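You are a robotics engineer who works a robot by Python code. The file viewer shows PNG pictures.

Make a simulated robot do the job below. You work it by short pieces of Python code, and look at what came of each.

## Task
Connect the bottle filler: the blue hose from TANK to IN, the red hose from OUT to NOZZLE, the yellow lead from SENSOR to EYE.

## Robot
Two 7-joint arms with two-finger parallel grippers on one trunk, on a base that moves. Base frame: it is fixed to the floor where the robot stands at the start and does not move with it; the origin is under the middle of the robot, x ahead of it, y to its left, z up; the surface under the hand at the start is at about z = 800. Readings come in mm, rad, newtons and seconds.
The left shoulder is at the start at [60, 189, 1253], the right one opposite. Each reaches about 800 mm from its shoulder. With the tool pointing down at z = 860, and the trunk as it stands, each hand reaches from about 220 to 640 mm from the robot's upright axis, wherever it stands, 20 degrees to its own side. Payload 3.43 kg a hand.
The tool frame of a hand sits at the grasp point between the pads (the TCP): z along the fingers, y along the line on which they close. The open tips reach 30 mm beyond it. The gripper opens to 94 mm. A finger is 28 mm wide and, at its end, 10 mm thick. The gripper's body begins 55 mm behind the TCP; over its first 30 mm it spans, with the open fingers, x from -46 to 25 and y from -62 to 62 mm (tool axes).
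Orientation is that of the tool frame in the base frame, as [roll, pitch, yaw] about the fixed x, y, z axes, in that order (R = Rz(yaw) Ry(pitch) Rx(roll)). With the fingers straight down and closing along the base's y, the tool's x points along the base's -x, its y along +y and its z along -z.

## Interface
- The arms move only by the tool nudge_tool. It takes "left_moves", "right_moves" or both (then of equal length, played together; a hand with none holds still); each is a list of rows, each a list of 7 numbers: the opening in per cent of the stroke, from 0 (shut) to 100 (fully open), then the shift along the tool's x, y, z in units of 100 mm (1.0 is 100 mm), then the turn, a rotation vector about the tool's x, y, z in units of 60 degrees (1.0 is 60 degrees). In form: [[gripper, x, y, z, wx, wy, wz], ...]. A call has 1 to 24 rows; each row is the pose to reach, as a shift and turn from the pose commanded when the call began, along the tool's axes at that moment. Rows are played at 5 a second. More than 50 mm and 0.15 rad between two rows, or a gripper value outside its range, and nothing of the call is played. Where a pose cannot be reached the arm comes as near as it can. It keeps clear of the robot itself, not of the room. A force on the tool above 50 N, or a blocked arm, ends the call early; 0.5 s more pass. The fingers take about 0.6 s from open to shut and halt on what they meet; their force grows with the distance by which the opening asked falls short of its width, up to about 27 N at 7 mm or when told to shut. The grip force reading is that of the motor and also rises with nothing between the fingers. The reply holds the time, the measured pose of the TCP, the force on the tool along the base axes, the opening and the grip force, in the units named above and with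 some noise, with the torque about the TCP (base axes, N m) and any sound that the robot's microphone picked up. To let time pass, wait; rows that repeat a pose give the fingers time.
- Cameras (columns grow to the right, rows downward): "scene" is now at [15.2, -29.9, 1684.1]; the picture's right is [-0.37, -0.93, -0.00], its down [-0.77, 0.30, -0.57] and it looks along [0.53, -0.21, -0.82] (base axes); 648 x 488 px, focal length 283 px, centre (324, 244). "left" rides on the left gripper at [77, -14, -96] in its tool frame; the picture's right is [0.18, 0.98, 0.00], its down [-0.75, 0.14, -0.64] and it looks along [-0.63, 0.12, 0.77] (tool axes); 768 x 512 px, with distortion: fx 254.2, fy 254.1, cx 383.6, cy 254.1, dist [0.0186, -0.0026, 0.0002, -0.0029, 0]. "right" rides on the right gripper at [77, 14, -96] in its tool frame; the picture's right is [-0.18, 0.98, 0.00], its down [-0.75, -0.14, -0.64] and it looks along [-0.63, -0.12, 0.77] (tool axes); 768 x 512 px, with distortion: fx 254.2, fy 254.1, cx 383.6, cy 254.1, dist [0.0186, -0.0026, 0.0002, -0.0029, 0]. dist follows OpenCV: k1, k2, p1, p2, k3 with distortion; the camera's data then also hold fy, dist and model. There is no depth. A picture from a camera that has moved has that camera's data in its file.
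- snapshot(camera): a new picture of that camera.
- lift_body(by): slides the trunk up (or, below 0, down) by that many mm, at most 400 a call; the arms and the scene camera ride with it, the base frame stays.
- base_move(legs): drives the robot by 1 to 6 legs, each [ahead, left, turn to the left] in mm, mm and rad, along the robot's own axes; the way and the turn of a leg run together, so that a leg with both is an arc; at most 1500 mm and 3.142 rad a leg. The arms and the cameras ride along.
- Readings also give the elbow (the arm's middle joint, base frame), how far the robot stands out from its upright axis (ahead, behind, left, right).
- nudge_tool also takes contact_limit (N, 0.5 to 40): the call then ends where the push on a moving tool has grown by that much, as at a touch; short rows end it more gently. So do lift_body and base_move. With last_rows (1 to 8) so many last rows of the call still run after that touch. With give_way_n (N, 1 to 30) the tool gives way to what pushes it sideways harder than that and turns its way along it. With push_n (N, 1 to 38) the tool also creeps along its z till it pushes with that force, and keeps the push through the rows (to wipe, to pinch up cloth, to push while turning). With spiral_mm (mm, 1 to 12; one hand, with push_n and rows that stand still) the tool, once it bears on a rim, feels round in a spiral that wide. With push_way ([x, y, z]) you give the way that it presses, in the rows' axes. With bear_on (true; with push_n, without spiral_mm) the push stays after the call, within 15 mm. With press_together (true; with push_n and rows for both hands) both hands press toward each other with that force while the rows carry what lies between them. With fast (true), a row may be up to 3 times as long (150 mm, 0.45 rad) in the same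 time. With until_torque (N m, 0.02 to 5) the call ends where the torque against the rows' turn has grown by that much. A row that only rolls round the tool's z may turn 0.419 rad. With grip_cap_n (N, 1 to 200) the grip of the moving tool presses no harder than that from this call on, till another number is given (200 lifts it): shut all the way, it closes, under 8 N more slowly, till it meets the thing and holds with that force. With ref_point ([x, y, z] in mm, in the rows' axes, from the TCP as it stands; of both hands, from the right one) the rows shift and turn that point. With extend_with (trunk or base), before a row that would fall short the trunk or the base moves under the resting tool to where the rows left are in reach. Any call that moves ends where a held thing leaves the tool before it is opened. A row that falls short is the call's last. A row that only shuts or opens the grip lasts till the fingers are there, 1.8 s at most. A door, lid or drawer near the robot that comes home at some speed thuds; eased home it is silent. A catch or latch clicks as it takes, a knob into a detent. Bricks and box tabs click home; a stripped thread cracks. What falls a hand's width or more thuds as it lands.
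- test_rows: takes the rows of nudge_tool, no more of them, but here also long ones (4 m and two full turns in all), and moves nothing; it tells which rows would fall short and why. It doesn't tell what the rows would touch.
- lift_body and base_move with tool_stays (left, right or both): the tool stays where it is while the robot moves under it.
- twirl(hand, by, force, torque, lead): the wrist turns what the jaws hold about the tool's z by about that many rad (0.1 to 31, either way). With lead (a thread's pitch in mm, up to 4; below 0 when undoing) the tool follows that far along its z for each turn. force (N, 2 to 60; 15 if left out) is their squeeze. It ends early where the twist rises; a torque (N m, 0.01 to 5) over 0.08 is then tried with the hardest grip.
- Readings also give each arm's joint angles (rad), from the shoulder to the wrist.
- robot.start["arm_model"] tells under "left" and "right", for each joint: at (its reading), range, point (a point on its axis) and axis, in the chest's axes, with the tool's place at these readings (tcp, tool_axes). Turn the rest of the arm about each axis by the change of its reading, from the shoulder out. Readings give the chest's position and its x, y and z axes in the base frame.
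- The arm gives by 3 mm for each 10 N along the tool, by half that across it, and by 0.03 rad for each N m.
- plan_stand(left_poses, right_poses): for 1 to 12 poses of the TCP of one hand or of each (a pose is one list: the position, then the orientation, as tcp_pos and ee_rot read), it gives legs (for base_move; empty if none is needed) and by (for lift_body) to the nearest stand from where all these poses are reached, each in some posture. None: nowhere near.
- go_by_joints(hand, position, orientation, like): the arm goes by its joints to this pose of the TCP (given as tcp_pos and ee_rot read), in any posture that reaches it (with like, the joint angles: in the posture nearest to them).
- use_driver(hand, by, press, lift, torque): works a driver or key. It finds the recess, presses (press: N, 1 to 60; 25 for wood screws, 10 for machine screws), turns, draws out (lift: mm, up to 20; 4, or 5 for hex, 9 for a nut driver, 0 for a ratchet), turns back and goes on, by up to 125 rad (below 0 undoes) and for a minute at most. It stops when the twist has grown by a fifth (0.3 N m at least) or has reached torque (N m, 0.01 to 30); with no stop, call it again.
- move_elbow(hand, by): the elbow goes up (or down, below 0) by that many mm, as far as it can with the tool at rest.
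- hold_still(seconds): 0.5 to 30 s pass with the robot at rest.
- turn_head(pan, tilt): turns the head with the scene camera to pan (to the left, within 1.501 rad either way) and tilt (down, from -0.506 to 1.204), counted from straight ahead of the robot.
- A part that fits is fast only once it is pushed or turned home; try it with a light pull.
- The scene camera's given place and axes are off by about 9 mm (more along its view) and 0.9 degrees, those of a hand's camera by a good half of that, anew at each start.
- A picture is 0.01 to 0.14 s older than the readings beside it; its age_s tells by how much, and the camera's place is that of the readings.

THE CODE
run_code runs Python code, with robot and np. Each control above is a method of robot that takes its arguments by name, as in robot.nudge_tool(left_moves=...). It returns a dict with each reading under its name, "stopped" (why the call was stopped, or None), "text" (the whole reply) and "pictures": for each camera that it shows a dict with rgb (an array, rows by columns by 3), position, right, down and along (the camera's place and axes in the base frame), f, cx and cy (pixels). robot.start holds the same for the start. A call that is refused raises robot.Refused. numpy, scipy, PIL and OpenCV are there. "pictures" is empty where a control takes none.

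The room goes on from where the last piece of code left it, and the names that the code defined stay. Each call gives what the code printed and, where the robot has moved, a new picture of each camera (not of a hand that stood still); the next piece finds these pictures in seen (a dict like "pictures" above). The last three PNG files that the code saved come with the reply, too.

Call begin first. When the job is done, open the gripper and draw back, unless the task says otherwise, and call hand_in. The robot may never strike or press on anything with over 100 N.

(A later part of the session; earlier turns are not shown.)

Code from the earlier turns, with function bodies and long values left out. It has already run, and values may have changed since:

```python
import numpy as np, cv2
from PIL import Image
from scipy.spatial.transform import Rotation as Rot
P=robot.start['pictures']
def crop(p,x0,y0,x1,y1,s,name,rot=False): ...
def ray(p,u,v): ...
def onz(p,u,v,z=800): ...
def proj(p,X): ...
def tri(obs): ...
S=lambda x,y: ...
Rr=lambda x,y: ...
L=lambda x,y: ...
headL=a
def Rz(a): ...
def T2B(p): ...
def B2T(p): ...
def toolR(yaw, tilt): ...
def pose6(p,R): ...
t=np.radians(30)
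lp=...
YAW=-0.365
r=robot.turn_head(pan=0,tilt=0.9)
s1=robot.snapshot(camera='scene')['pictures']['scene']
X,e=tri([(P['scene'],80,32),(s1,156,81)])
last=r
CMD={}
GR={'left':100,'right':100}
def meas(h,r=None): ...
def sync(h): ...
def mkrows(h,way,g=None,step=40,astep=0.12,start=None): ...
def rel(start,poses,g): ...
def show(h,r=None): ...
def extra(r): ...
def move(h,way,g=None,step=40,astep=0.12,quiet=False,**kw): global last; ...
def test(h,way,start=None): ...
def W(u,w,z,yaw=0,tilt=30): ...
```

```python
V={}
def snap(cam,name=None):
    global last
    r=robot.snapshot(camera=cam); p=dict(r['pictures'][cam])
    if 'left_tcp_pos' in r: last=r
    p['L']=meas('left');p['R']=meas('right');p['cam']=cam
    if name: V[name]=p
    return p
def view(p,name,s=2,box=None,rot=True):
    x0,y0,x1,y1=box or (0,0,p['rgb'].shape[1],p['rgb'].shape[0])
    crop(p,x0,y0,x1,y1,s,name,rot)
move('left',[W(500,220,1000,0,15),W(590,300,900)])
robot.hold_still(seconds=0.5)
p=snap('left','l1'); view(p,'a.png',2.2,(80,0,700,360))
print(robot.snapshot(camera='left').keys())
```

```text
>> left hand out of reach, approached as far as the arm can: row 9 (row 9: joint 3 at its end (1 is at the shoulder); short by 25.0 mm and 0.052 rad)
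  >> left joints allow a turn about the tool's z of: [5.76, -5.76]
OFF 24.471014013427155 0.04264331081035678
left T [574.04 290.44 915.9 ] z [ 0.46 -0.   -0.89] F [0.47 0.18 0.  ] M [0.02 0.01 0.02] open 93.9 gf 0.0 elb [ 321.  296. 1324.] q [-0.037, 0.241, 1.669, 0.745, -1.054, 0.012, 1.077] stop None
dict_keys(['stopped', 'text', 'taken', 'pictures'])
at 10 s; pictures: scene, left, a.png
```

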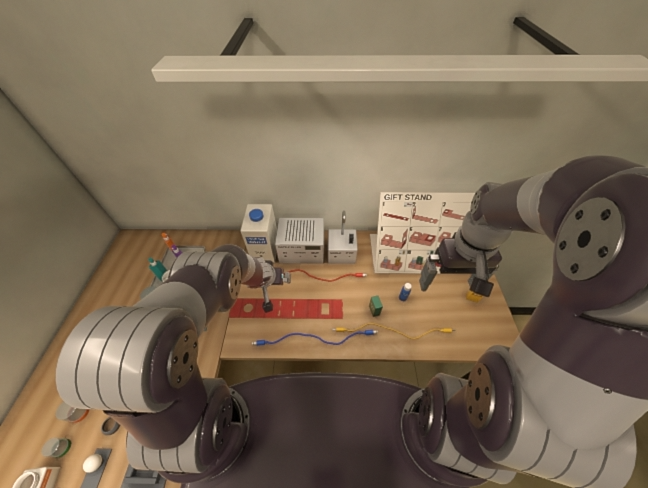

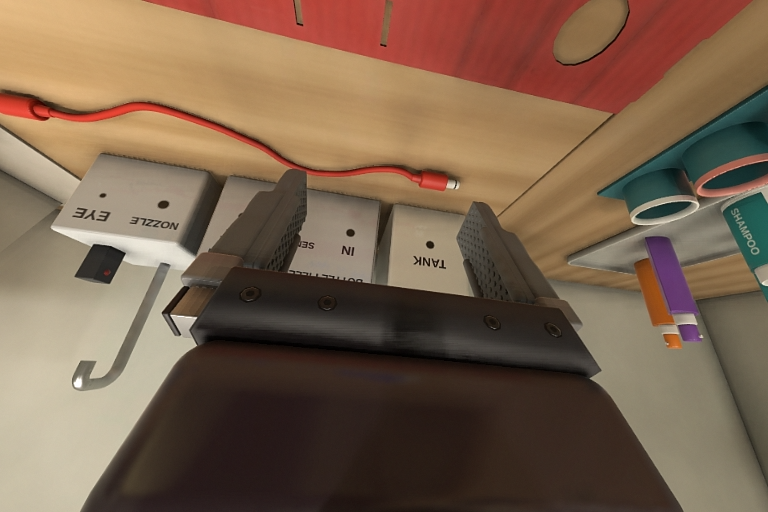

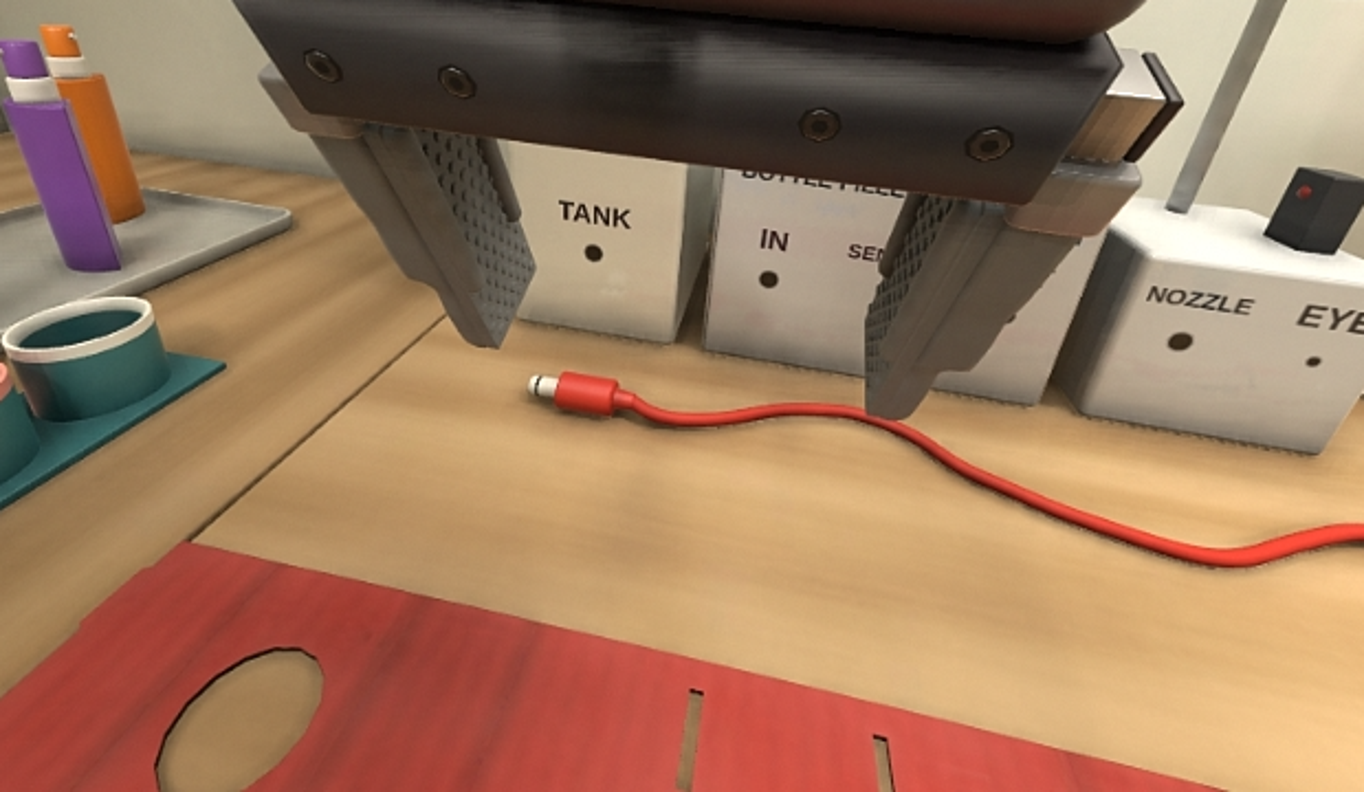

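```python
from scipy.optimize import least_squares
AM=robot.start['arm_model']
def fk(h,q,r=None,dz=0):
    r=r or last;m=AM[h]
    Rm=np.eye(3);t=np.zeros(3);pts=[]
    for i in range(7):
        a=np.array(m['axis'][i],float);a/=np.linalg.norm(a);pt=np.array(m['point'][i],float)
        pts.append(Rm@pt+t)
        Ri=Rot.from_rotvec(a*(q[i]-m['at'][i])).as_matrix()
        t=t+Rm@(pt-Ri@pt);Rm=Rm@Ri
    C=np.array(r['chest axes'],float).T; c=np.array(r['chest position'],float)+[0,0,dz]
    return C@(Rm@np.array(m['tcp'])+t)+c, C@Rm@np.array(m['tool_axes'],float).T,[C@x+c for x in pts]
p_,R_,_=fk('left',last['left_joint angles']);print(p_,meas('left')[0]);print(R_-meas('left')[1])
def ik(h,pose,q0,dz=0):
    rg=np.array(AM[h]['range'])
    def f(q):
        p,R,_=fk(h,q,dz=dz)
        mid=rg.mean(1);hw=(rg[:,1]-rg[:,0])/2
        return np.r_[(p-pose[0]),200*Rot.from_matrix(R.T@pose[1]).as_rotvec(),0.5*((q-mid)/hw)**4,0.3*np.exp(-(q[5]/0.3)**2)]
    s=least_squares(f,np.clip(q0,rg[:,0]+.01,rg[:,1]-.01),bounds=(rg[:,0],rg[:,1]))
    return s.x,np.abs(s.fun[:6]).max()
for dz in (0,-120,-220):
    print('dz',dz)
    for nm,ps in dict(tank=W(690,360,860),IN=W(690,265,860),eye=W(690,32,860),pre=W(600,265,900),bl=W(402,310,828,90),br=W(441,-10,828,-90),rl=W(648,330,828,90),rr=W(658,0,828,-90)).items():
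        q,e=ik('left',ps,np.array([0,.6,.6,1.,0,.5,0]),dz); print(nm,q,round(e,2))
```

```text
[639.18  66.91 916.08] [639.9  66.4 915.9]
[[ 0.  0. -0.]
 [ 0. -0. -0.]
 [ 0. -0. -0.]]
dz 0
tank [ 0.12  0.99  1.07  0.43  0.5   0.14 -0.61] 0.0
IN [-0.09  0.98  1.09  0.43 -0.33  0.12  0.4 ] 0.0
eye [-0.55  1.46  0.23  0.72 -0.79  0.38  1.24] 0.0
pre [-0.11  1.05  0.23  1.79  0.12 -0.45 -0.02] 0.0
bl [-0.36  0.63  1.46  0.96 -1.09  0.56  2.98] 0.0
br [-0.62  0.82  1.31  0.64  1.47  0.42 -2.35] 0.0
rl [-0.15  1.65 -0.04  0.87 -0.7   0.87  2.23] 0.0
rr [-0.38  2.   -0.21  0.34  0.63  0.9  -1.57] 4.14
dz -120
tank [ 0.12  0.54  1.23  0.59  0.25  0.28 -0.35] 0.0
IN [-0.09  0.52  1.25  0.59 -0.15  0.27  0.22] 0.0
eye [-0.55  1.1   0.24  1.03 -0.72  0.41  1.16] 0.0
pre [-0.11  0.73  0.12  2.02  0.2  -0.26 -0.11] 0.0
bl [-0.36  0.17  1.34  1.44 -0.95  0.61  2.82] 0.0
br [-0.62  0.38  1.24  1.08  1.32  0.44 -2.19] 0.0
rl [-0.15  1.27 -0.02  1.22 -0.7   0.88  2.22] 0.0
rr [-0.38  1.41 -0.02  0.87  0.7   0.81 -1.68] 0.0
dz -220
tank [ 0.12  0.34  1.01  0.91  0.18  0.37 -0.29] 0.0
IN [-0.09  0.32  1.04  0.9  -0.11  0.36  0.18] 0.0
eye [-0.55  0.94  0.1   1.19 -0.55  0.52  0.98] 0.0
pre [-0.11  0.06  0.82  1.56 -0.29  0.18  0.38] 0.0
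bl [-0.36  0.12  0.81  1.94 -0.87  0.66  2.72] 0.0
br [-0.62  0.28  0.82  1.54  1.19  0.46 -2.04] 0.0
rl [-0.15  1.12 -0.21  1.45 -0.64  0.96  2.14] 2.42
rr [-0.38  1.18 -0.04  1.02  0.65  0.89 -1.59] 0.0
at 10 s; pictures: none, as the robot has not moved
```

```python
last=robot.lift_body(by=-170,tool_stays='left'); extra(last); sync('left');sync('right');show('left');show('right');print(last['chest position'])
def settle(t=0.5):
    global last
    last=robot.hold_still(seconds=t); return last
move('left',[W(620,330,880)],step=25);settle();snap('left','l2')
move('left',[W(620,220,880)],step=25);settle();snap('left','l3')
view(V['l2'],'a.png',2.2,(80,0,700,360));view(V['l3'],'b.png',2.2,(80,0,700,360))
```

```text
>> right hand out of reach, approached as far as the arm can: row 1
left T [575.48 289.49 916.6 ] z [ 0.46 -0.   -0.89] F [-0.26  0.12 -0.6 ] M [-0.02 -0.02  0.04] open 93.9 gf 0.1 elb [ 322.  296. 1325.] q [-0.038, 0.106, 1.035, 1.51, -1.049, 0.014, 1.073] stop None
right T [ 411.4 -146.5 1054.3] z [-0.  0. -1.] F [0.5  0.09 0.8 ] M [-0.01 -0.    0.  ] open 93.9 gf 0.0 elb [ 202.  -92. 1425.] q [0.267, -0.176, 0.489, 2.04, 0.0, 0.789, -0.269] stop None
[122.4, 72.1, 1128.3]
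  >> left joints allow a turn about the tool's z of: [5.76, -2.793]
left T [618.61 332.94 879.9 ] z [ 0.5  -0.01 -0.87] F [ 0.57  0.75 -0.3 ] M [ 0.02 -0.    0.01] open 93.9 gf 0.0 elb [ 356.  319. 1284.] q [0.08, 0.323, 1.021, 1.304, -1.091, -0.056, 1.011] stop None
  >> left joints allow a turn about the tool's z of: [5.76, -2.443]
left T [619.74 221.29 882.3 ] z [ 0.5  -0.   -0.87] F [-0.34 -0.24  0.5 ] M [ 0.02 -0.   -0.05] open 93.9 gf 0.0 elb [ 338.  258. 1265.] q [-0.218, 0.244, 1.218, 1.094, -0.939, 0.122, 1.114] stop None
at 19 s; pictures: scene, right, left, a.png, b.png
```

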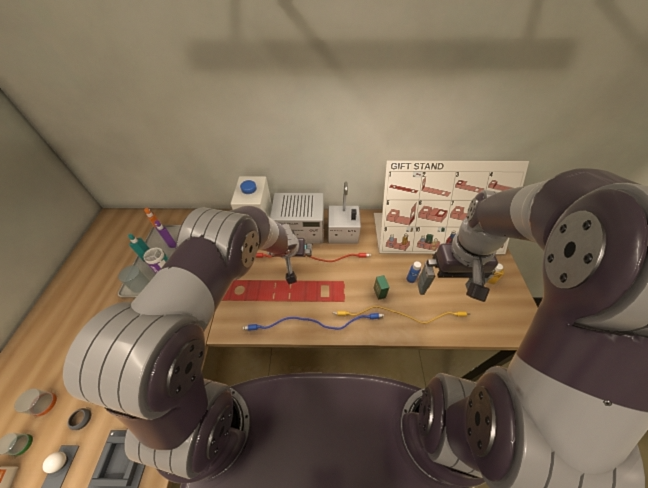

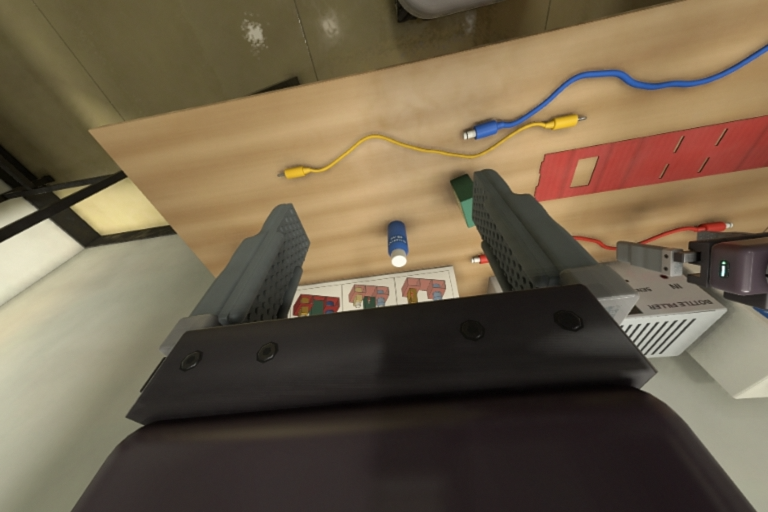

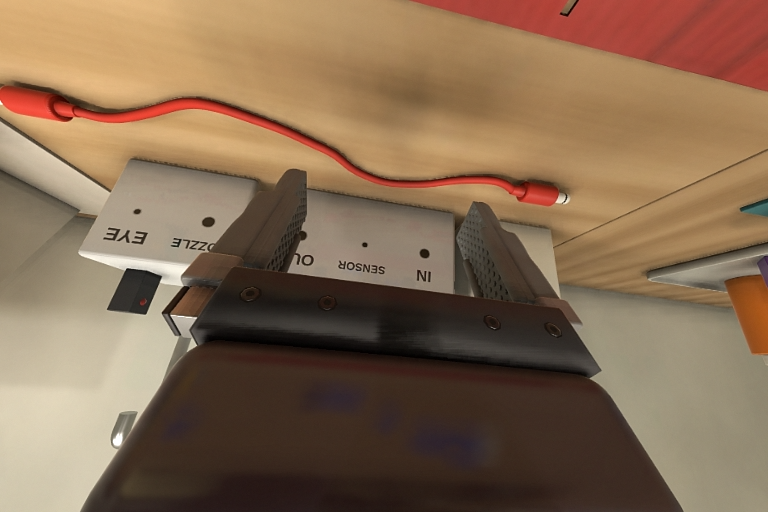

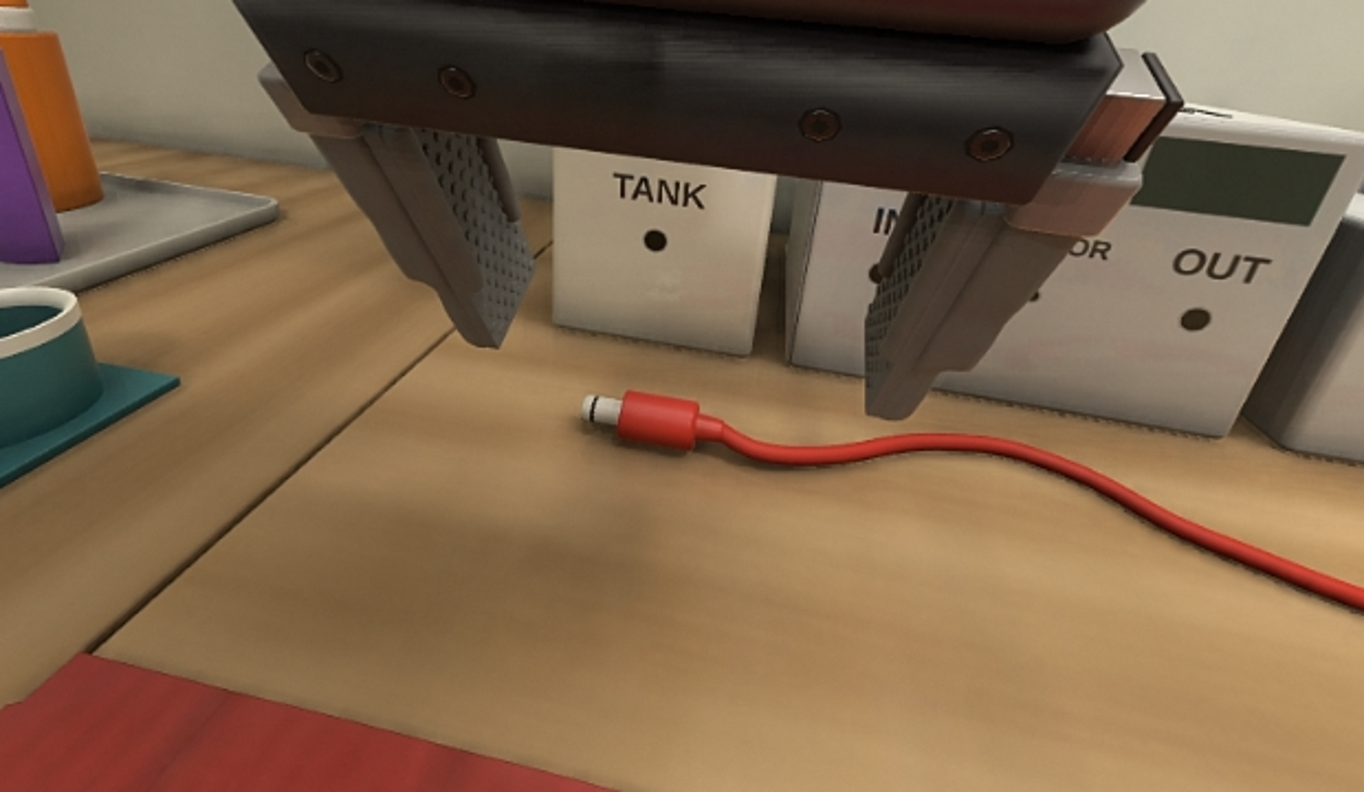

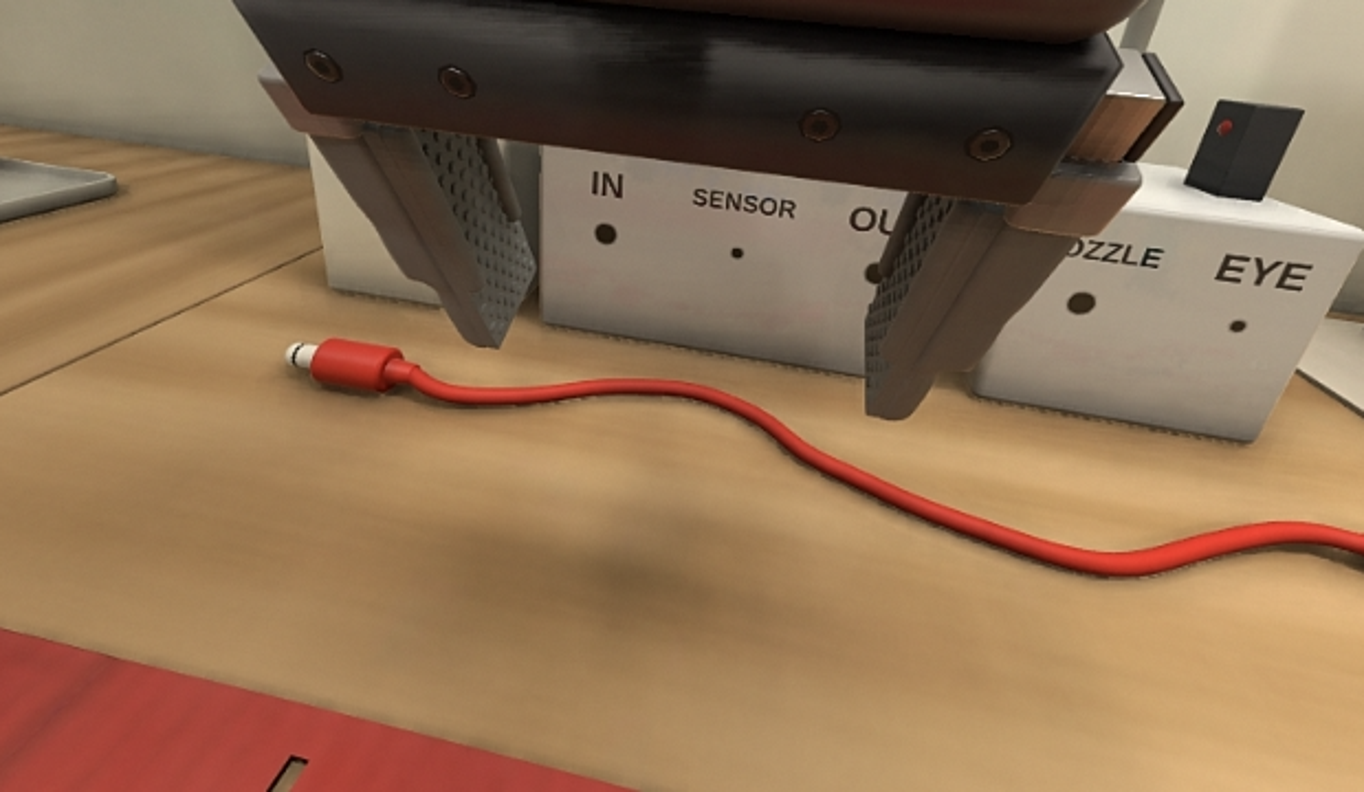

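```python
def WR(u,w,z,yaw,tilt,roll):
    p,R=W(u,w,z,yaw,tilt)
    f=T2B(Rz(np.radians(yaw))@[1,0,0])
    return p,Rot.from_rotvec(f*np.radians(roll)).as_matrix()@R
views={'l4':WR(640,170,875,0,35,0),'l5':WR(650,60,870,0,30,0),'l6':WR(620,110,900,30,25,0),'l7':WR(560,200,900,0,35,-20),'l8':WR(600,250,900,-35,25,0),'l9':WR(560,230,900,0,35,20),'l10':WR(640,290,960,10,5,0),'l11':WR(660,310,865,0,35,0)}
for k,ps in views.items():
    move('left',[ps],step=25,astep=0.1);settle();snap('left',k)
def sheet(keys,name,box=(80,60,700,340),cols=2,s=1.0):
    ims=[np.array(Image.fromarray(V[k]['rgb'][box[1]:box[3],box[0]:box[2]]).rotate(180)) for k in keys]
    while len(ims)%cols: ims.append(ims[0]*0)
    im=np.vstack([np.hstack(ims[i:i+cols]) for i in range(0,len(ims),cols)])
    Image.fromarray(im).resize((int(im.shape[1]*s),int(im.shape[0]*s)),Image.BICUBIC).save(name)
sheet(list(views),'a.png')
```

```text
>> left joints allow a turn about the tool's z of: [5.76, -2.094]
left T [637.63 171.93 876.3 ] z [ 0.57  0.   -0.82] F [ 0.33 -0.3   0.1 ] M [ 0.02 -0.02 -0.03] open 93.9 gf 0.0 elb [ 329.  239. 1229.] q [-0.34, 0.264, 1.428, 0.75, -1.014, 0.222, 1.278] stop None
  >> left joints allow a turn about the tool's z of: [4.712, -2.094]
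left T [647.74  59.75 871.5 ] z [ 0.5  -0.   -0.87] F [ 0.54 -0.01  0.6 ] M [ 0.    0.   -0.02] open 93.9 gf 0.0 elb [ 360.  171. 1218.] q [-0.552, 0.627, 0.984, 0.752, -0.712, 0.41, 1.148] stop None
  >> left joints allow a turn about the tool's z of: [4.712, -1.571]
left T [618.68 111.16 903.1 ] z [ 0.36  0.21 -0.91] F [-0.67  0.07  0.8 ] M [ 0.03  0.   -0.05] open 93.9 gf 0.1 elb [ 350.  182. 1245.] q [-0.538, 0.492, 1.021, 0.794, -0.604, 0.702, 1.494] stop None
  >> left joints allow a turn about the tool's z of: [4.363, -2.269]
left T [558.75 199.91 903.6 ] z [ 0.57 -0.28 -0.77] F [ 0.33 -0.3   0.6 ] M [-0.   -0.02  0.02] open 93.9 gf 0.0 elb [ 271.  280. 1275.] q [-0.148, -0.225, 1.649, 1.169, -1.031, -0.236, 1.337] stop None
  >> left joints allow a turn about the tool's z of: [5.061, -1.92]
left T [599.72 251.54 902.1 ] z [ 0.35 -0.24 -0.91] F [-0.99 -0.49  0.1 ] M [ 0.02  0.02 -0.02] open 93.9 gf 0.0 elb [ 375.  302. 1312.] q [-0.007, 0.447, 0.675, 1.548, -1.963, -0.265, 1.405] stop None
  >> left joints allow a turn about the tool's z of: [5.411, -1.396]
left T [560.08 232.   901.3 ] z [ 0.57  0.28 -0.77] F [0.99 0.49 0.6 ] M [-0.02 -0.02 -0.04] open 93.9 gf 0.0 elb [ 285.  241. 1274.] q [-0.41, -0.054, 1.506, 1.157, -1.508, 0.501, 1.658] stop None
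  >> left joints allow a turn about the tool's z of: [3.142, -2.793]
left T [639.52 291.37 961.2 ] z [ 0.08  0.01 -1.  ] F [-0.28 -0.11 -0.4 ] M [-0.02  0.05  0.01] open 93.9 gf 0.0 elb [ 394.  295. 1318.] q [-0.033, 0.642, 0.349, 1.292, -0.023, 0.771, 0.213] stop None
  >> left joints allow a turn about the tool's z of: [5.76, -2.967]
left T [659.48 310.88 866.5 ] z [ 0.57 -0.01 -0.82] F [0.04 0.45 0.2 ] M [-0.03 -0.   -0.04] open 93.9 gf 0.0 elb [ 385.  307. 1259.] q [0.021, 0.511, 0.876, 1.281, -0.152, -0.14, 0.124] stop None
at 38 s; pictures: scene, left, a.png
```

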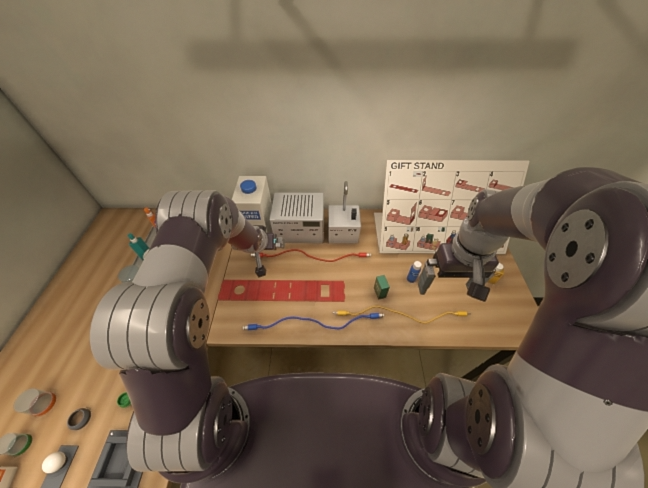

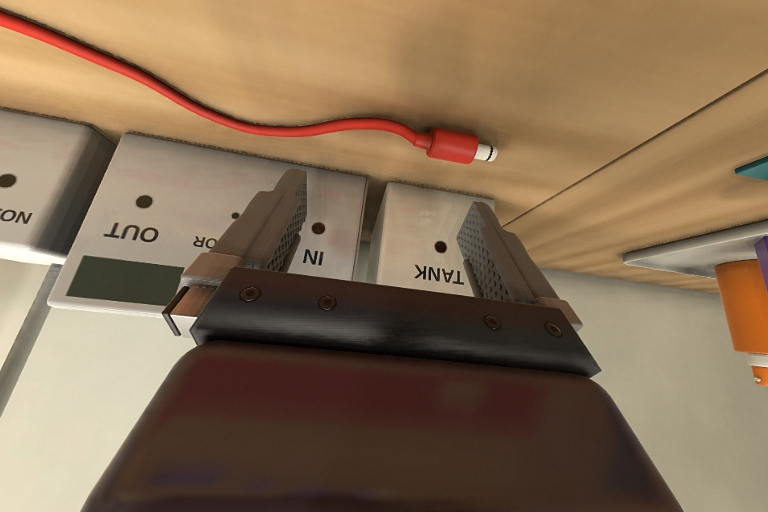

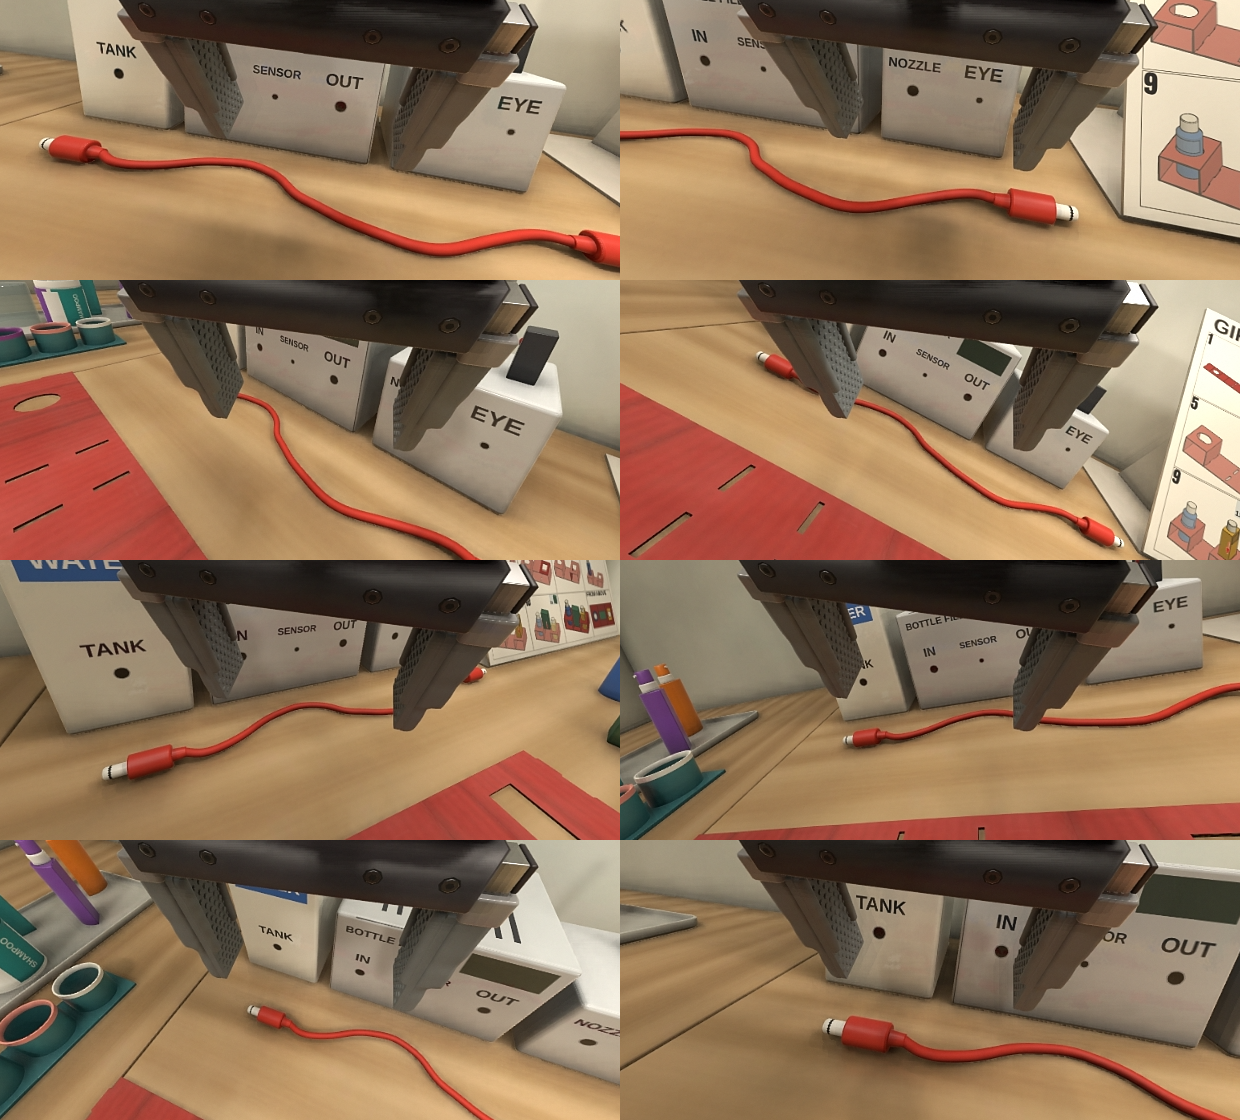

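```python
def blob(p,u,v,rad=9):
    g=p['rgb'].astype(float).mean(2)
    u0,v0=int(round(u)),int(round(v))
    w=g[v0-rad:v0+rad+1,u0-rad:u0+rad+1]
    bg=np.percentile(w,75);lo=w.min()
    m=(w<(bg+lo)/2).astype(np.uint8)
    n,lab=cv2.connectedComponents(m)
    yy,xx=np.mgrid[-rad:rad+1,-rad:rad+1]
    best=min(range(1,n),key=lambda i:np.hypot(xx[lab==i].mean(),yy[lab==i].mean()))
    mm=cv2.dilate((lab==best).astype(np.uint8),np.ones((3,3)))>0
    wt=np.clip((bg-w)/(bg-lo),0,None);wt=np.clip((wt-0.15)/0.7,0,1)*mm
    return u0+(xx*wt).sum()/wt.sum(),v0+(yy*wt).sum()/wt.sum(),wt.sum()
sh={'l4':dict(TANK=(119,73),SEN=(275,97),OUT=(341,106),EYE=(511,132)),
'l5':dict(IN=(705,60),SEN=(763,69),NOZ=(913,91),EYE=(979,100)),
'l6':dict(IN=(260,347),SEN=(292,362),OUT=(334,380),EYE=(485,446)),
'l7':dict(IN=(885,353),SEN=(925,375),OUT=(969,399),EYE=(1070,454)),
'l8':dict(TANK=(122,673),SEN=(296,649),OUT=(343,642),NOZ=(395,635)),
'l9':dict(IN=(934,669),SEN=(982,660),EYE=(1171,626)),
'l10':dict(TANK=(277,946),IN=(360,972),OUT=(484,1010),NOZ=(587,1042)),
'l11':dict(TANK=(879,933),IN=(1001,951),OUT=(1176,978))}
obs=[]
for k,d in sh.items():
    for n,(x,y) in d.items():
        obs.append((k,n,699-x%620,339-y%280))
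for k,d in {'l1':dict(TANK=(593,253),IN=(769,279),NOZ=(1180,342),EYE=(1313,362)),'l2':dict(TANK=(655,240),OUT=(1195,319)),'l3':dict(IN=(605,234),SEN=(737,253),NOZ=(1081,303),EYE=(1238,326))}.items():
    for n,(x,y) in d.items(): obs.append((k,n,699.5-x/2.2,359.5-y/2.2))
OB=[]
for k,n,u,v in obs:
    b=blob(V[k],u,v); OB.append((k,n,b[0],b[1]))
    if np.hypot(b[0]-u,b[1]-v)>1.5: print('moved',k,n,u,v,b)
names=['TANK','IN','SEN','OUT','NOZ','EYE']
# nominal mount
def mount(p,h):
    t,R=p['L' if h=='left' else 'R']
    return R.T@(p['position']-t),R.T@np.stack([p['right'],p['down'],p['along']],1)
for k in ['l2','l5','l9']: print(mount(V[k],'left')[0], mount(V[k],'left')[1].ravel())
def corr(p,x):
    q=dict(p);C=np.stack([p['right'],p['down'],p['along']],1)
    q['position']=np.array(p['position'])+C@x[:3];C2=C@Rot.from_rotvec(x[3:6]).as_matrix()
    q['right'],q['down'],q['along']=C2.T
    return q
X0=np.array([tri([(V[k],u,v) for k,m,u,v in OB if m==n])[0] for n in names])
print(np.array([B2T(x) for x in X0]))
def res(x):
    X=x[6:].reshape(-1,3);o=[]
    for k,n,u,v in OB: o+=list(proj(corr(V[k],x[:6]),X[names.index(n)])[0]-[u,v])
    return np.r_[np.array(o)/0.4,x[:3]/4,x[3:6]/0.008]
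s=least_squares(res,np.r_[np.zeros(6),X0.ravel()])
print('before',np.std(res(np.r_[np.zeros(6),X0.ravel()])[:-6])*.4,'after',np.std(s.fun[:-6])*.4)
cov=np.linalg.inv(s.jac.T@s.jac)
print(s.x[:3],np.degrees(s.x[3:6]),np.sqrt(np.diag(cov))[:9])
SK={n:B2T(x) for n,x in zip(names,s.x[6:].reshape(-1,3))}
for n in names: print(n,SK[n])
for o,e in zip(OB,s.fun[:-6].reshape(-1,2)*.4): print(o[:2],e,end='; ')
CAL={'left':s.x[:6].copy(),'right':np.zeros(6)}
```

```text
moved l7 IN 434 266 (np.float64(436.81444916537856), np.float64(266.5386162916243), np.float64(44.424085576259486))
moved l7 OUT 350 220 (np.float64(351.8141232262606), np.float64(222.1918972990997), np.float64(45.36302521008403))
moved l7 EYE 249 165 (np.float64(251.58763444497058), np.float64(169.99039437191368), np.float64(12.722030981067126))
[ 77.48 -13.59 -96.74] [ 0.18 -0.75 -0.63  0.98  0.14  0.12  0.   -0.64  0.77]
[ 76.04 -14.02 -95.35] [ 0.18 -0.75 -0.63  0.98  0.14  0.12 -0.   -0.64  0.76]
[ 76.76 -13.65 -95.71] [ 0.18 -0.75 -0.63  0.98  0.14  0.12 -0.   -0.64  0.77]
[[711.61 359.48 842.15]
 [712.97 270.32 841.  ]
 [713.17 215.09 841.65]
 [713.1  160.53 841.16]
 [712.81  87.09 841.66]
 [713.91  35.61 841.23]]
before 1.6534577429383164 after 0.49173738324322075
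[-4.    5.25 -5.98] [-0.39  0.03 -0.25] [0.43 0.57 0.28 0.   0.   0.   0.49 0.34 0.47]
TANK [712.83 357.88 848.96]
IN [712.96 267.56 848.92]
SEN [712.37 212.   849.51]
OUT [713.46 157.03 849.42]
NOZ [713.66  82.87 849.84]
EYE [712.54  31.63 850.11]
('l4', 'TANK') [-0.07  0.21]; ('l4', 'SEN') [-0.09 -0.01]; ('l4', 'OUT') [-0.21  0.  ]; ('l4', 'EYE') [-0.05 -0.18]; ('l5', 'IN') [-0.7  -0.18]; ('l5', 'SEN') [-0.2  -0.07]; ('l5', 'NOZ') [-0.47  0.22]; ('l5', 'EYE') [ 0.6  -0.09]; ('l6', 'IN') [0.04 0.35]; ('l6', 'SEN') [0.06 0.39]; ('l6', 'OUT') [-0.61  0.38]; ('l6', 'EYE') [-0.48  0.08]; ('l7', 'IN') [0.5  0.13]; ('l7', 'SEN') [0.22 0.17]; ('l7', 'OUT') [0.35 0.3 ]; ('l7', 'EYE') [0.63 0.34]; ('l8', 'TANK') [ 0.05 -0.9 ]; ('l8', 'SEN') [-0.13 -0.9 ]; ('l8', 'OUT') [ 0.39 -0.67]; ('l8', 'NOZ') [ 0.44 -0.46]; ('l9', 'IN') [0.19 0.46]; ('l9', 'SEN') [-0.24  0.75]; ('l9', 'EYE') [-0.74  0.91]; ('l10', 'TANK') [0.16 0.07]; ('l10', 'IN') [ 0.43 -0.32]; ('l10', 'OUT') [ 0.13 -0.47]; ('l10', 'NOZ') [-0.34 -0.71]; ('l11', 'TANK') [-1.3  0.3]; ('l11', 'IN') [-1.    0.03]; ('l11', 'OUT') [-1.14  0.39]; ('l1', 'TANK') [0.79 0.31]; ('l1', 'IN') [ 0.69 -0.07]; ('l1', 'NOZ') [-0.08  0.08]; ('l1', 'EYE') [-0.49 -0.53]; ('l2', 'TANK') [0.46 0.02]; ('l2', 'OUT') [ 1.28 -0.13]; ('l3', 'IN') [ 0.59 -0.11]; ('l3', 'SEN') [ 0.27 -0.02]; ('l3', 'NOZ') [0.84 0.35]; ('l3', 'EYE') [ 0.89 -0.03];
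at 38 s; pictures: none, as the robot has not moved
```

```python
def C(k):
    p=V[k] if isinstance(k,str) else k
    return corr(p,CAL[p['cam']]) if p['cam'] in CAL else p
# camera in the tool frame
def toolcam(h,keys):
    ts=[mount(C(k),h) for k in keys]
    t=np.mean([a for a,b in ts],0);R=Rot.from_matrix([b for a,b in ts]).mean().as_matrix()
    q=dict(V[keys[0]]);q['position']=t;q['right'],q['down'],q['along']=R.T;return q
TC={'left':toolcam('left',['l%d'%i for i in range(2,12)])}
print(TC['left']['position'])
def zoom(p,box,s,name,marks=(),grid=10):
    x0,y0,x1,y1=box
    im=cv2.resize(p['rgb'][y0:y1,x0:x1],None,fx=s,fy=s,interpolation=cv2.INTER_CUBIC)
    for m in marks:
        c=((m[0]-x0+.5)*s-.5,(m[1]-y0+.5)*s-.5)
        cv2.circle(im,(int(round(c[0])),int(round(c[1]))),2,m[2] if len(m)>2 else (0,255,0),-1)
    im=np.ascontiguousarray(im[::-1,::-1])
    if name: Image.fromarray(im).save(name)
    return im
def unz(box,s,x,y): return box[2]-(x+.5)/s-.5, box[3]-(y+.5)/s-.5
mk=[]
for y in (-47,47):
    for x,z in [(0,30),(5,30),(-5,30),(14,0),(-14,0),(0,0),(14,10),(-14,10)]:
        mk.append(tuple(proj(TC['left'],[x,y,z])[0]))
zoom(V['l2'],(230,140,550,310),4,'a.png',mk)
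zoom(V['l11'],(390,110,520,190),10,'b.png')
zoom(V['l8'],(490,100,620,180),10,'c.png')
```

```text
[  75.64  -17.12 -103.5 ]
at 38 s; pictures: a.png, b.png, c.png
```

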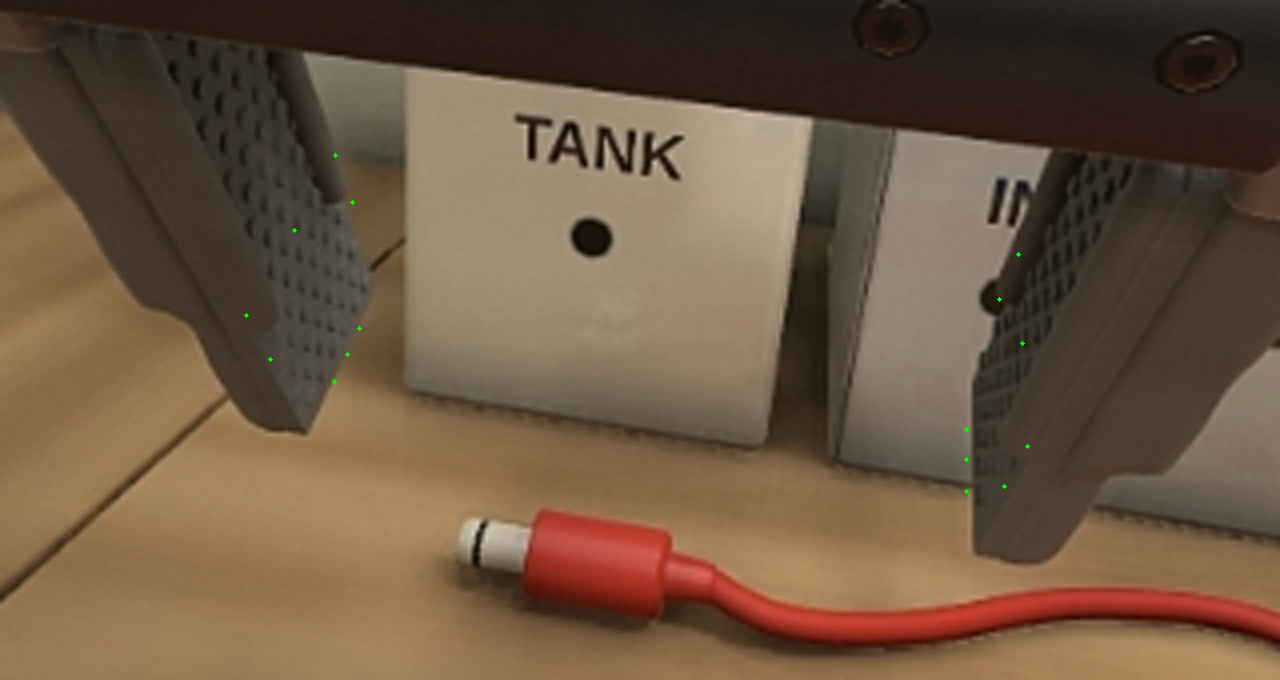

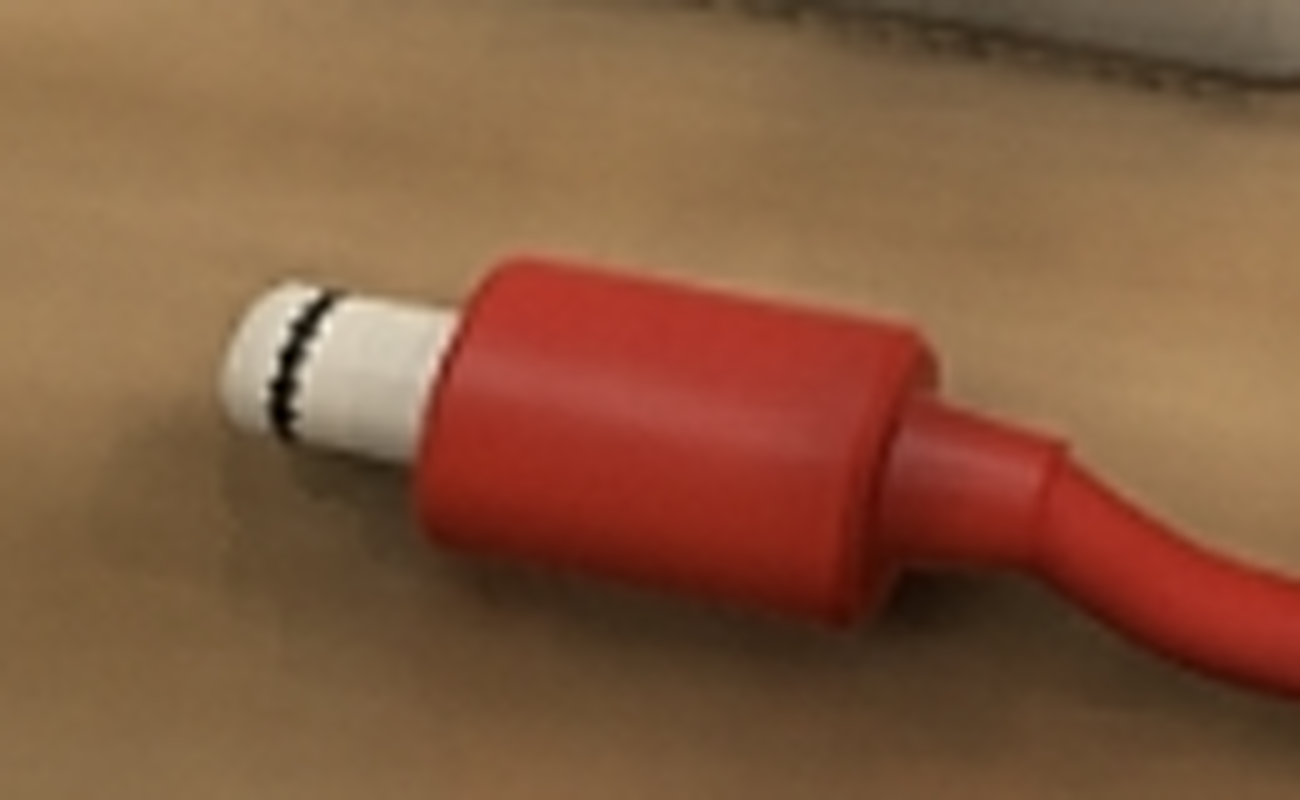

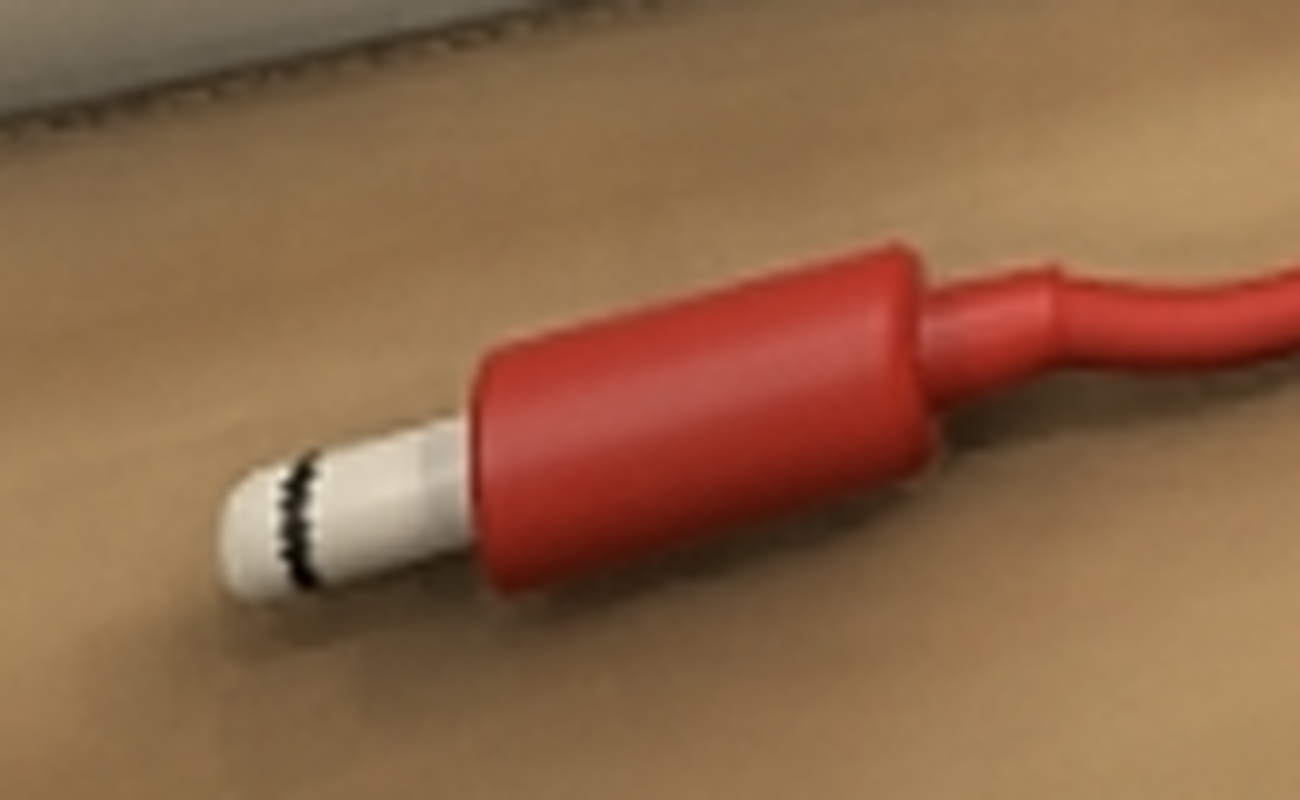

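```python
b1=(390,110,520,190);b2=(490,100,620,180)
def T(*o):
    X,e=tri(o);return B2T(X),e
print('ring',T((C('l11'),*unz(b1,10,310,365)),(C('l8'),*unz(b2,10,312,521))))
print('shoulder',T((C('l11'),*unz(b1,10,480,400)),(C('l8'),*unz(b2,10,497,475))))
print('back',T((C('l11'),*unz(b1,10,882,478)),(C('l8'),*unz(b2,10,910,358))))
print('relief',T((C('l11'),*unz(b1,10,1050,508)),(C('l8'),*unz(b2,10,1055,318))))
print('tip',T((C('l11'),*unz(b1,10,245,353)),(C('l8'),*unz(b2,10,225,543))))
for z in (808,):
  for a,b in [((525,255),(435,545)),((345,293),(290,440))]:
    o,d1=ray(C('l11'),*unz(b1,10,*a));o,d2=ray(C('l11'),*unz(b1,10,*b));print('dia',np.linalg.norm(d1-d2)*np.linalg.norm(onz(C('l11'),*unz(b1,10,*(np.add(a,b)/2)),z)-o))
f=lambda k,x,y:(C(k),699.5-x/2.2,359.5-y/2.2)
print('card corner',T(f('l1',189,541),f('l2',84,653)))
print('tank bottom r',T(f('l1',674,342),f('l2',749,355),(C('l11'),699-(936-620),339-(997-840))))
print('pump bottom r',T(f('l1',1037,405),f('l2',1225,436)))
print('noz bottom r',T(f('l1',1321,455),f('l3',1254,441)))
def onu(p,u,v,U):
    o,d=ray(p,u,v);o=B2T(o);d=B2T(d);return o+d*(U-o[0])/d[0]
print('pump top',onu(C('l11'),50,305,713),'noz top',onu(C('l1'),52,228,713))
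print('tank top',onu(s1,242,232,713),'pump top',onu(s1,276,248,713),'noz top',onu(s1,328,251,713))
s2=snap('scene','s2')
print('nozzle end',T((C('l1'),85,362),(s1,344,218)),T((C('l1'),85,362),(s2,346,189)), 'bend',T((C('l1'),82,385),(s2,346,183)))
print('eye top',T((C('l1'),95,278),(C('l3'),125,311)))
for n in names:
    a=[(k,blob(V[k],u,v)[2],np.linalg.norm(T2B(SK[n])-C(k)['position'])) for k,m,u,v in OB if m==n and k in('l2','l3','l4','l5','l11')]
    print(n,[round(2*np.sqrt(A/np.pi)*d/254,1) for k,A,d in a])
```

```text
ring (array([653.04, 361.97, 810.27]), [0.73, 0.73])
shoulder (array([654.5 , 352.63, 808.76]), [0.57, 0.57])
back (array([654.46, 328.69, 809.22]), [0.78, 0.78])
relief (array([657.47, 319.78, 806.68]), [0.59, 0.59])
tip (array([655.15, 367.22, 808.35]), [0.7, 0.7])
dia 15.450952771943905
dia 7.998611133949998
card corner (array([558.6 , 429.97, 809.81]), [0.89, 0.89])
tank bottom r (array([723.29, 312.06, 797.01]), [0.69, 0.59, 1.27])
pump bottom r (array([714.3 , 128.57, 803.27]), [0.08, 0.08])
noz bottom r (array([718.8 ,   2.27, 800.45]), [0.23, 0.23])
pump top [713.   133.65 918.26] noz top [713.    10.86 889.87]
tank top [713.   382.38 991.01] pump top [713.   282.94 906.53] noz top [713.   101.54 890.91]
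nozzle end (array([767.73,  46.94, 998.96]), [2.96, 2.96]) (array([766.92,  48.02, 999.36]), [3.53, 3.53]) bend (array([ 772.59,   49.52, 1018.34]), [2.62, 2.62])
eye top (array([752.61,  26.33, 923.23]), [1.78, 1.78])
TANK [np.float64(11.1), np.float64(9.2), np.float64(9.0)]
IN [np.float64(11.4), np.float64(9.3), np.float64(8.8)]
SEN [np.float64(4.6), np.float64(5.3), np.float64(4.5)]
OUT [np.float64(8.9), np.float64(13.5), np.float64(12.8)]
NOZ [np.float64(8.8), np.float64(11.4)]
EYE [np.float64(6.2), np.float64(4.6), np.float64(6.8)]
at 38 s; pictures: none, as the robot has not moved
```

```python
def ontool(h,u,v,ax,val):
    o,d=ray(TC[h],u,v);return o+d*(val-o[ax])/d[ax]
zoom(V['l2'],(140,150,640,400),2.8,'a.png')
for uv in [(235,266),(565,312),(192,337),(600,374),(163,316),(178,337),(582,324),(210,252)]:
    print(uv,ontool('left',*uv,0,25),ontool('left',*uv,2,-55))
def trace(p,col,z,zmin=None):
    im=cv2.cvtColor(p['rgb'],cv2.COLOR_RGB2HSV).astype(int);H,Sx,Vv=im[...,0],im[...,1],im[...,2]
    m={'red':((H<6)|(H>172))&(Sx>150)&(Vv>90),'blue':(H>100)&(H<120)&(Sx>120)&(Vv>60),'yel':(H>19)&(H<32)&(Sx>165)&(Vv>120)}[col]
    return m
def ortho(p,z,u0,u1,w0,w1,s=2,name=None,grid=50):
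    us=np.arange(u1,u0,-1/s);ws=np.arange(w1,w0,-1/s)
    UU,WW=np.meshgrid(us,ws,indexing='ij')
    X=(Rz(YAW)@np.stack([UU.ravel(),WW.ravel(),np.full(UU.size,z,float)])).T
    d=X-p['position'];c=np.stack([d@p['right'],d@p['down'],d@p['along']],1)
    x=c[:,0]/c[:,2];y=c[:,1]/c[:,2];bad=(c[:,2]<5)|(x*x+y*y>4)
    if 'dist' in p:
        k1,k2,p1,p2,k3=p['dist'];r2=x*x+y*y;f=1+k1*r2+k2*r2*r2
        x,y=x*f+2*p1*x*y+p2*(r2+2*x*x),y*f+p1*(r2+2*y*y)+2*p2*x*y
    mu=(p['f']*x+p['cx']);mv=(p.get('fy',p['f'])*y+p['cy']);mu[bad]=-10
    im=cv2.remap(p['rgb'],mu.reshape(UU.shape).astype('f4'),mv.reshape(UU.shape).astype('f4'),cv2.INTER_CUBIC)
    if grid:
        ov=im.copy()
        for a in range(int(np.ceil(u0/grid))*grid,int(u1)+1,grid):
            y=int(round((u1-a)*s));cv2.line(ov,(0,y),(im.shape[1],y),(0,0,0),1);cv2.putText(im,str(a),(2,y-3),0,.45,(0,0,0),1);cv2.putText(ov,str(a),(2,y-3),0,.45,(0,0,0),1)
        for a in range(int(np.ceil(w0/grid))*grid,int(w1)+1,grid):
            x=int(round((w1-a)*s));cv2.line(ov,(x,0),(x,im.shape[0]),(0,0,0),1);cv2.putText(im,str(a),(x+2,im.shape[0]-4),0,.45,(0,0,0),1);cv2.putText(ov,str(a),(x+2,im.shape[0]-4),0,.45,(0,0,0),1)
        im=cv2.addWeighted(im,.65,ov,.35,0)
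    if name: Image.fromarray(im).save(name)
    return im
_=ortho(C('l1'),805,480,740,-80,450,2.5,'b.png')
_=ortho(s2,805,330,760,-340,480,1.7,'c.png')
```

```text
(235, 266) [ 25.   -45.79 -55.99] [ 23.94 -46.39 -55.  ]
(565, 312) [ 25.    46.99 -57.07] [ 22.74  49.85 -55.  ]
(192, 337) [ 25.   -45.1  -75.93] [-13.42 -66.33 -55.  ]
(600, 374) [ 25.    45.16 -75.27] [-11.35  89.87 -55.  ]
(163, 316) [ 25.   -52.49 -72.02] [ -2.38 -71.61 -55.  ]
(178, 337) [ 25.   -47.4  -76.17] [-14.22 -70.86 -55.  ]
(582, 324) [ 25.    50.1  -60.76] [ 18.17  59.16 -55.  ]
(210, 252) [ 25.   -53.46 -52.19] [ 27.77 -51.47 -55.  ]
at 38 s; pictures: a.png, b.png, c.png
```

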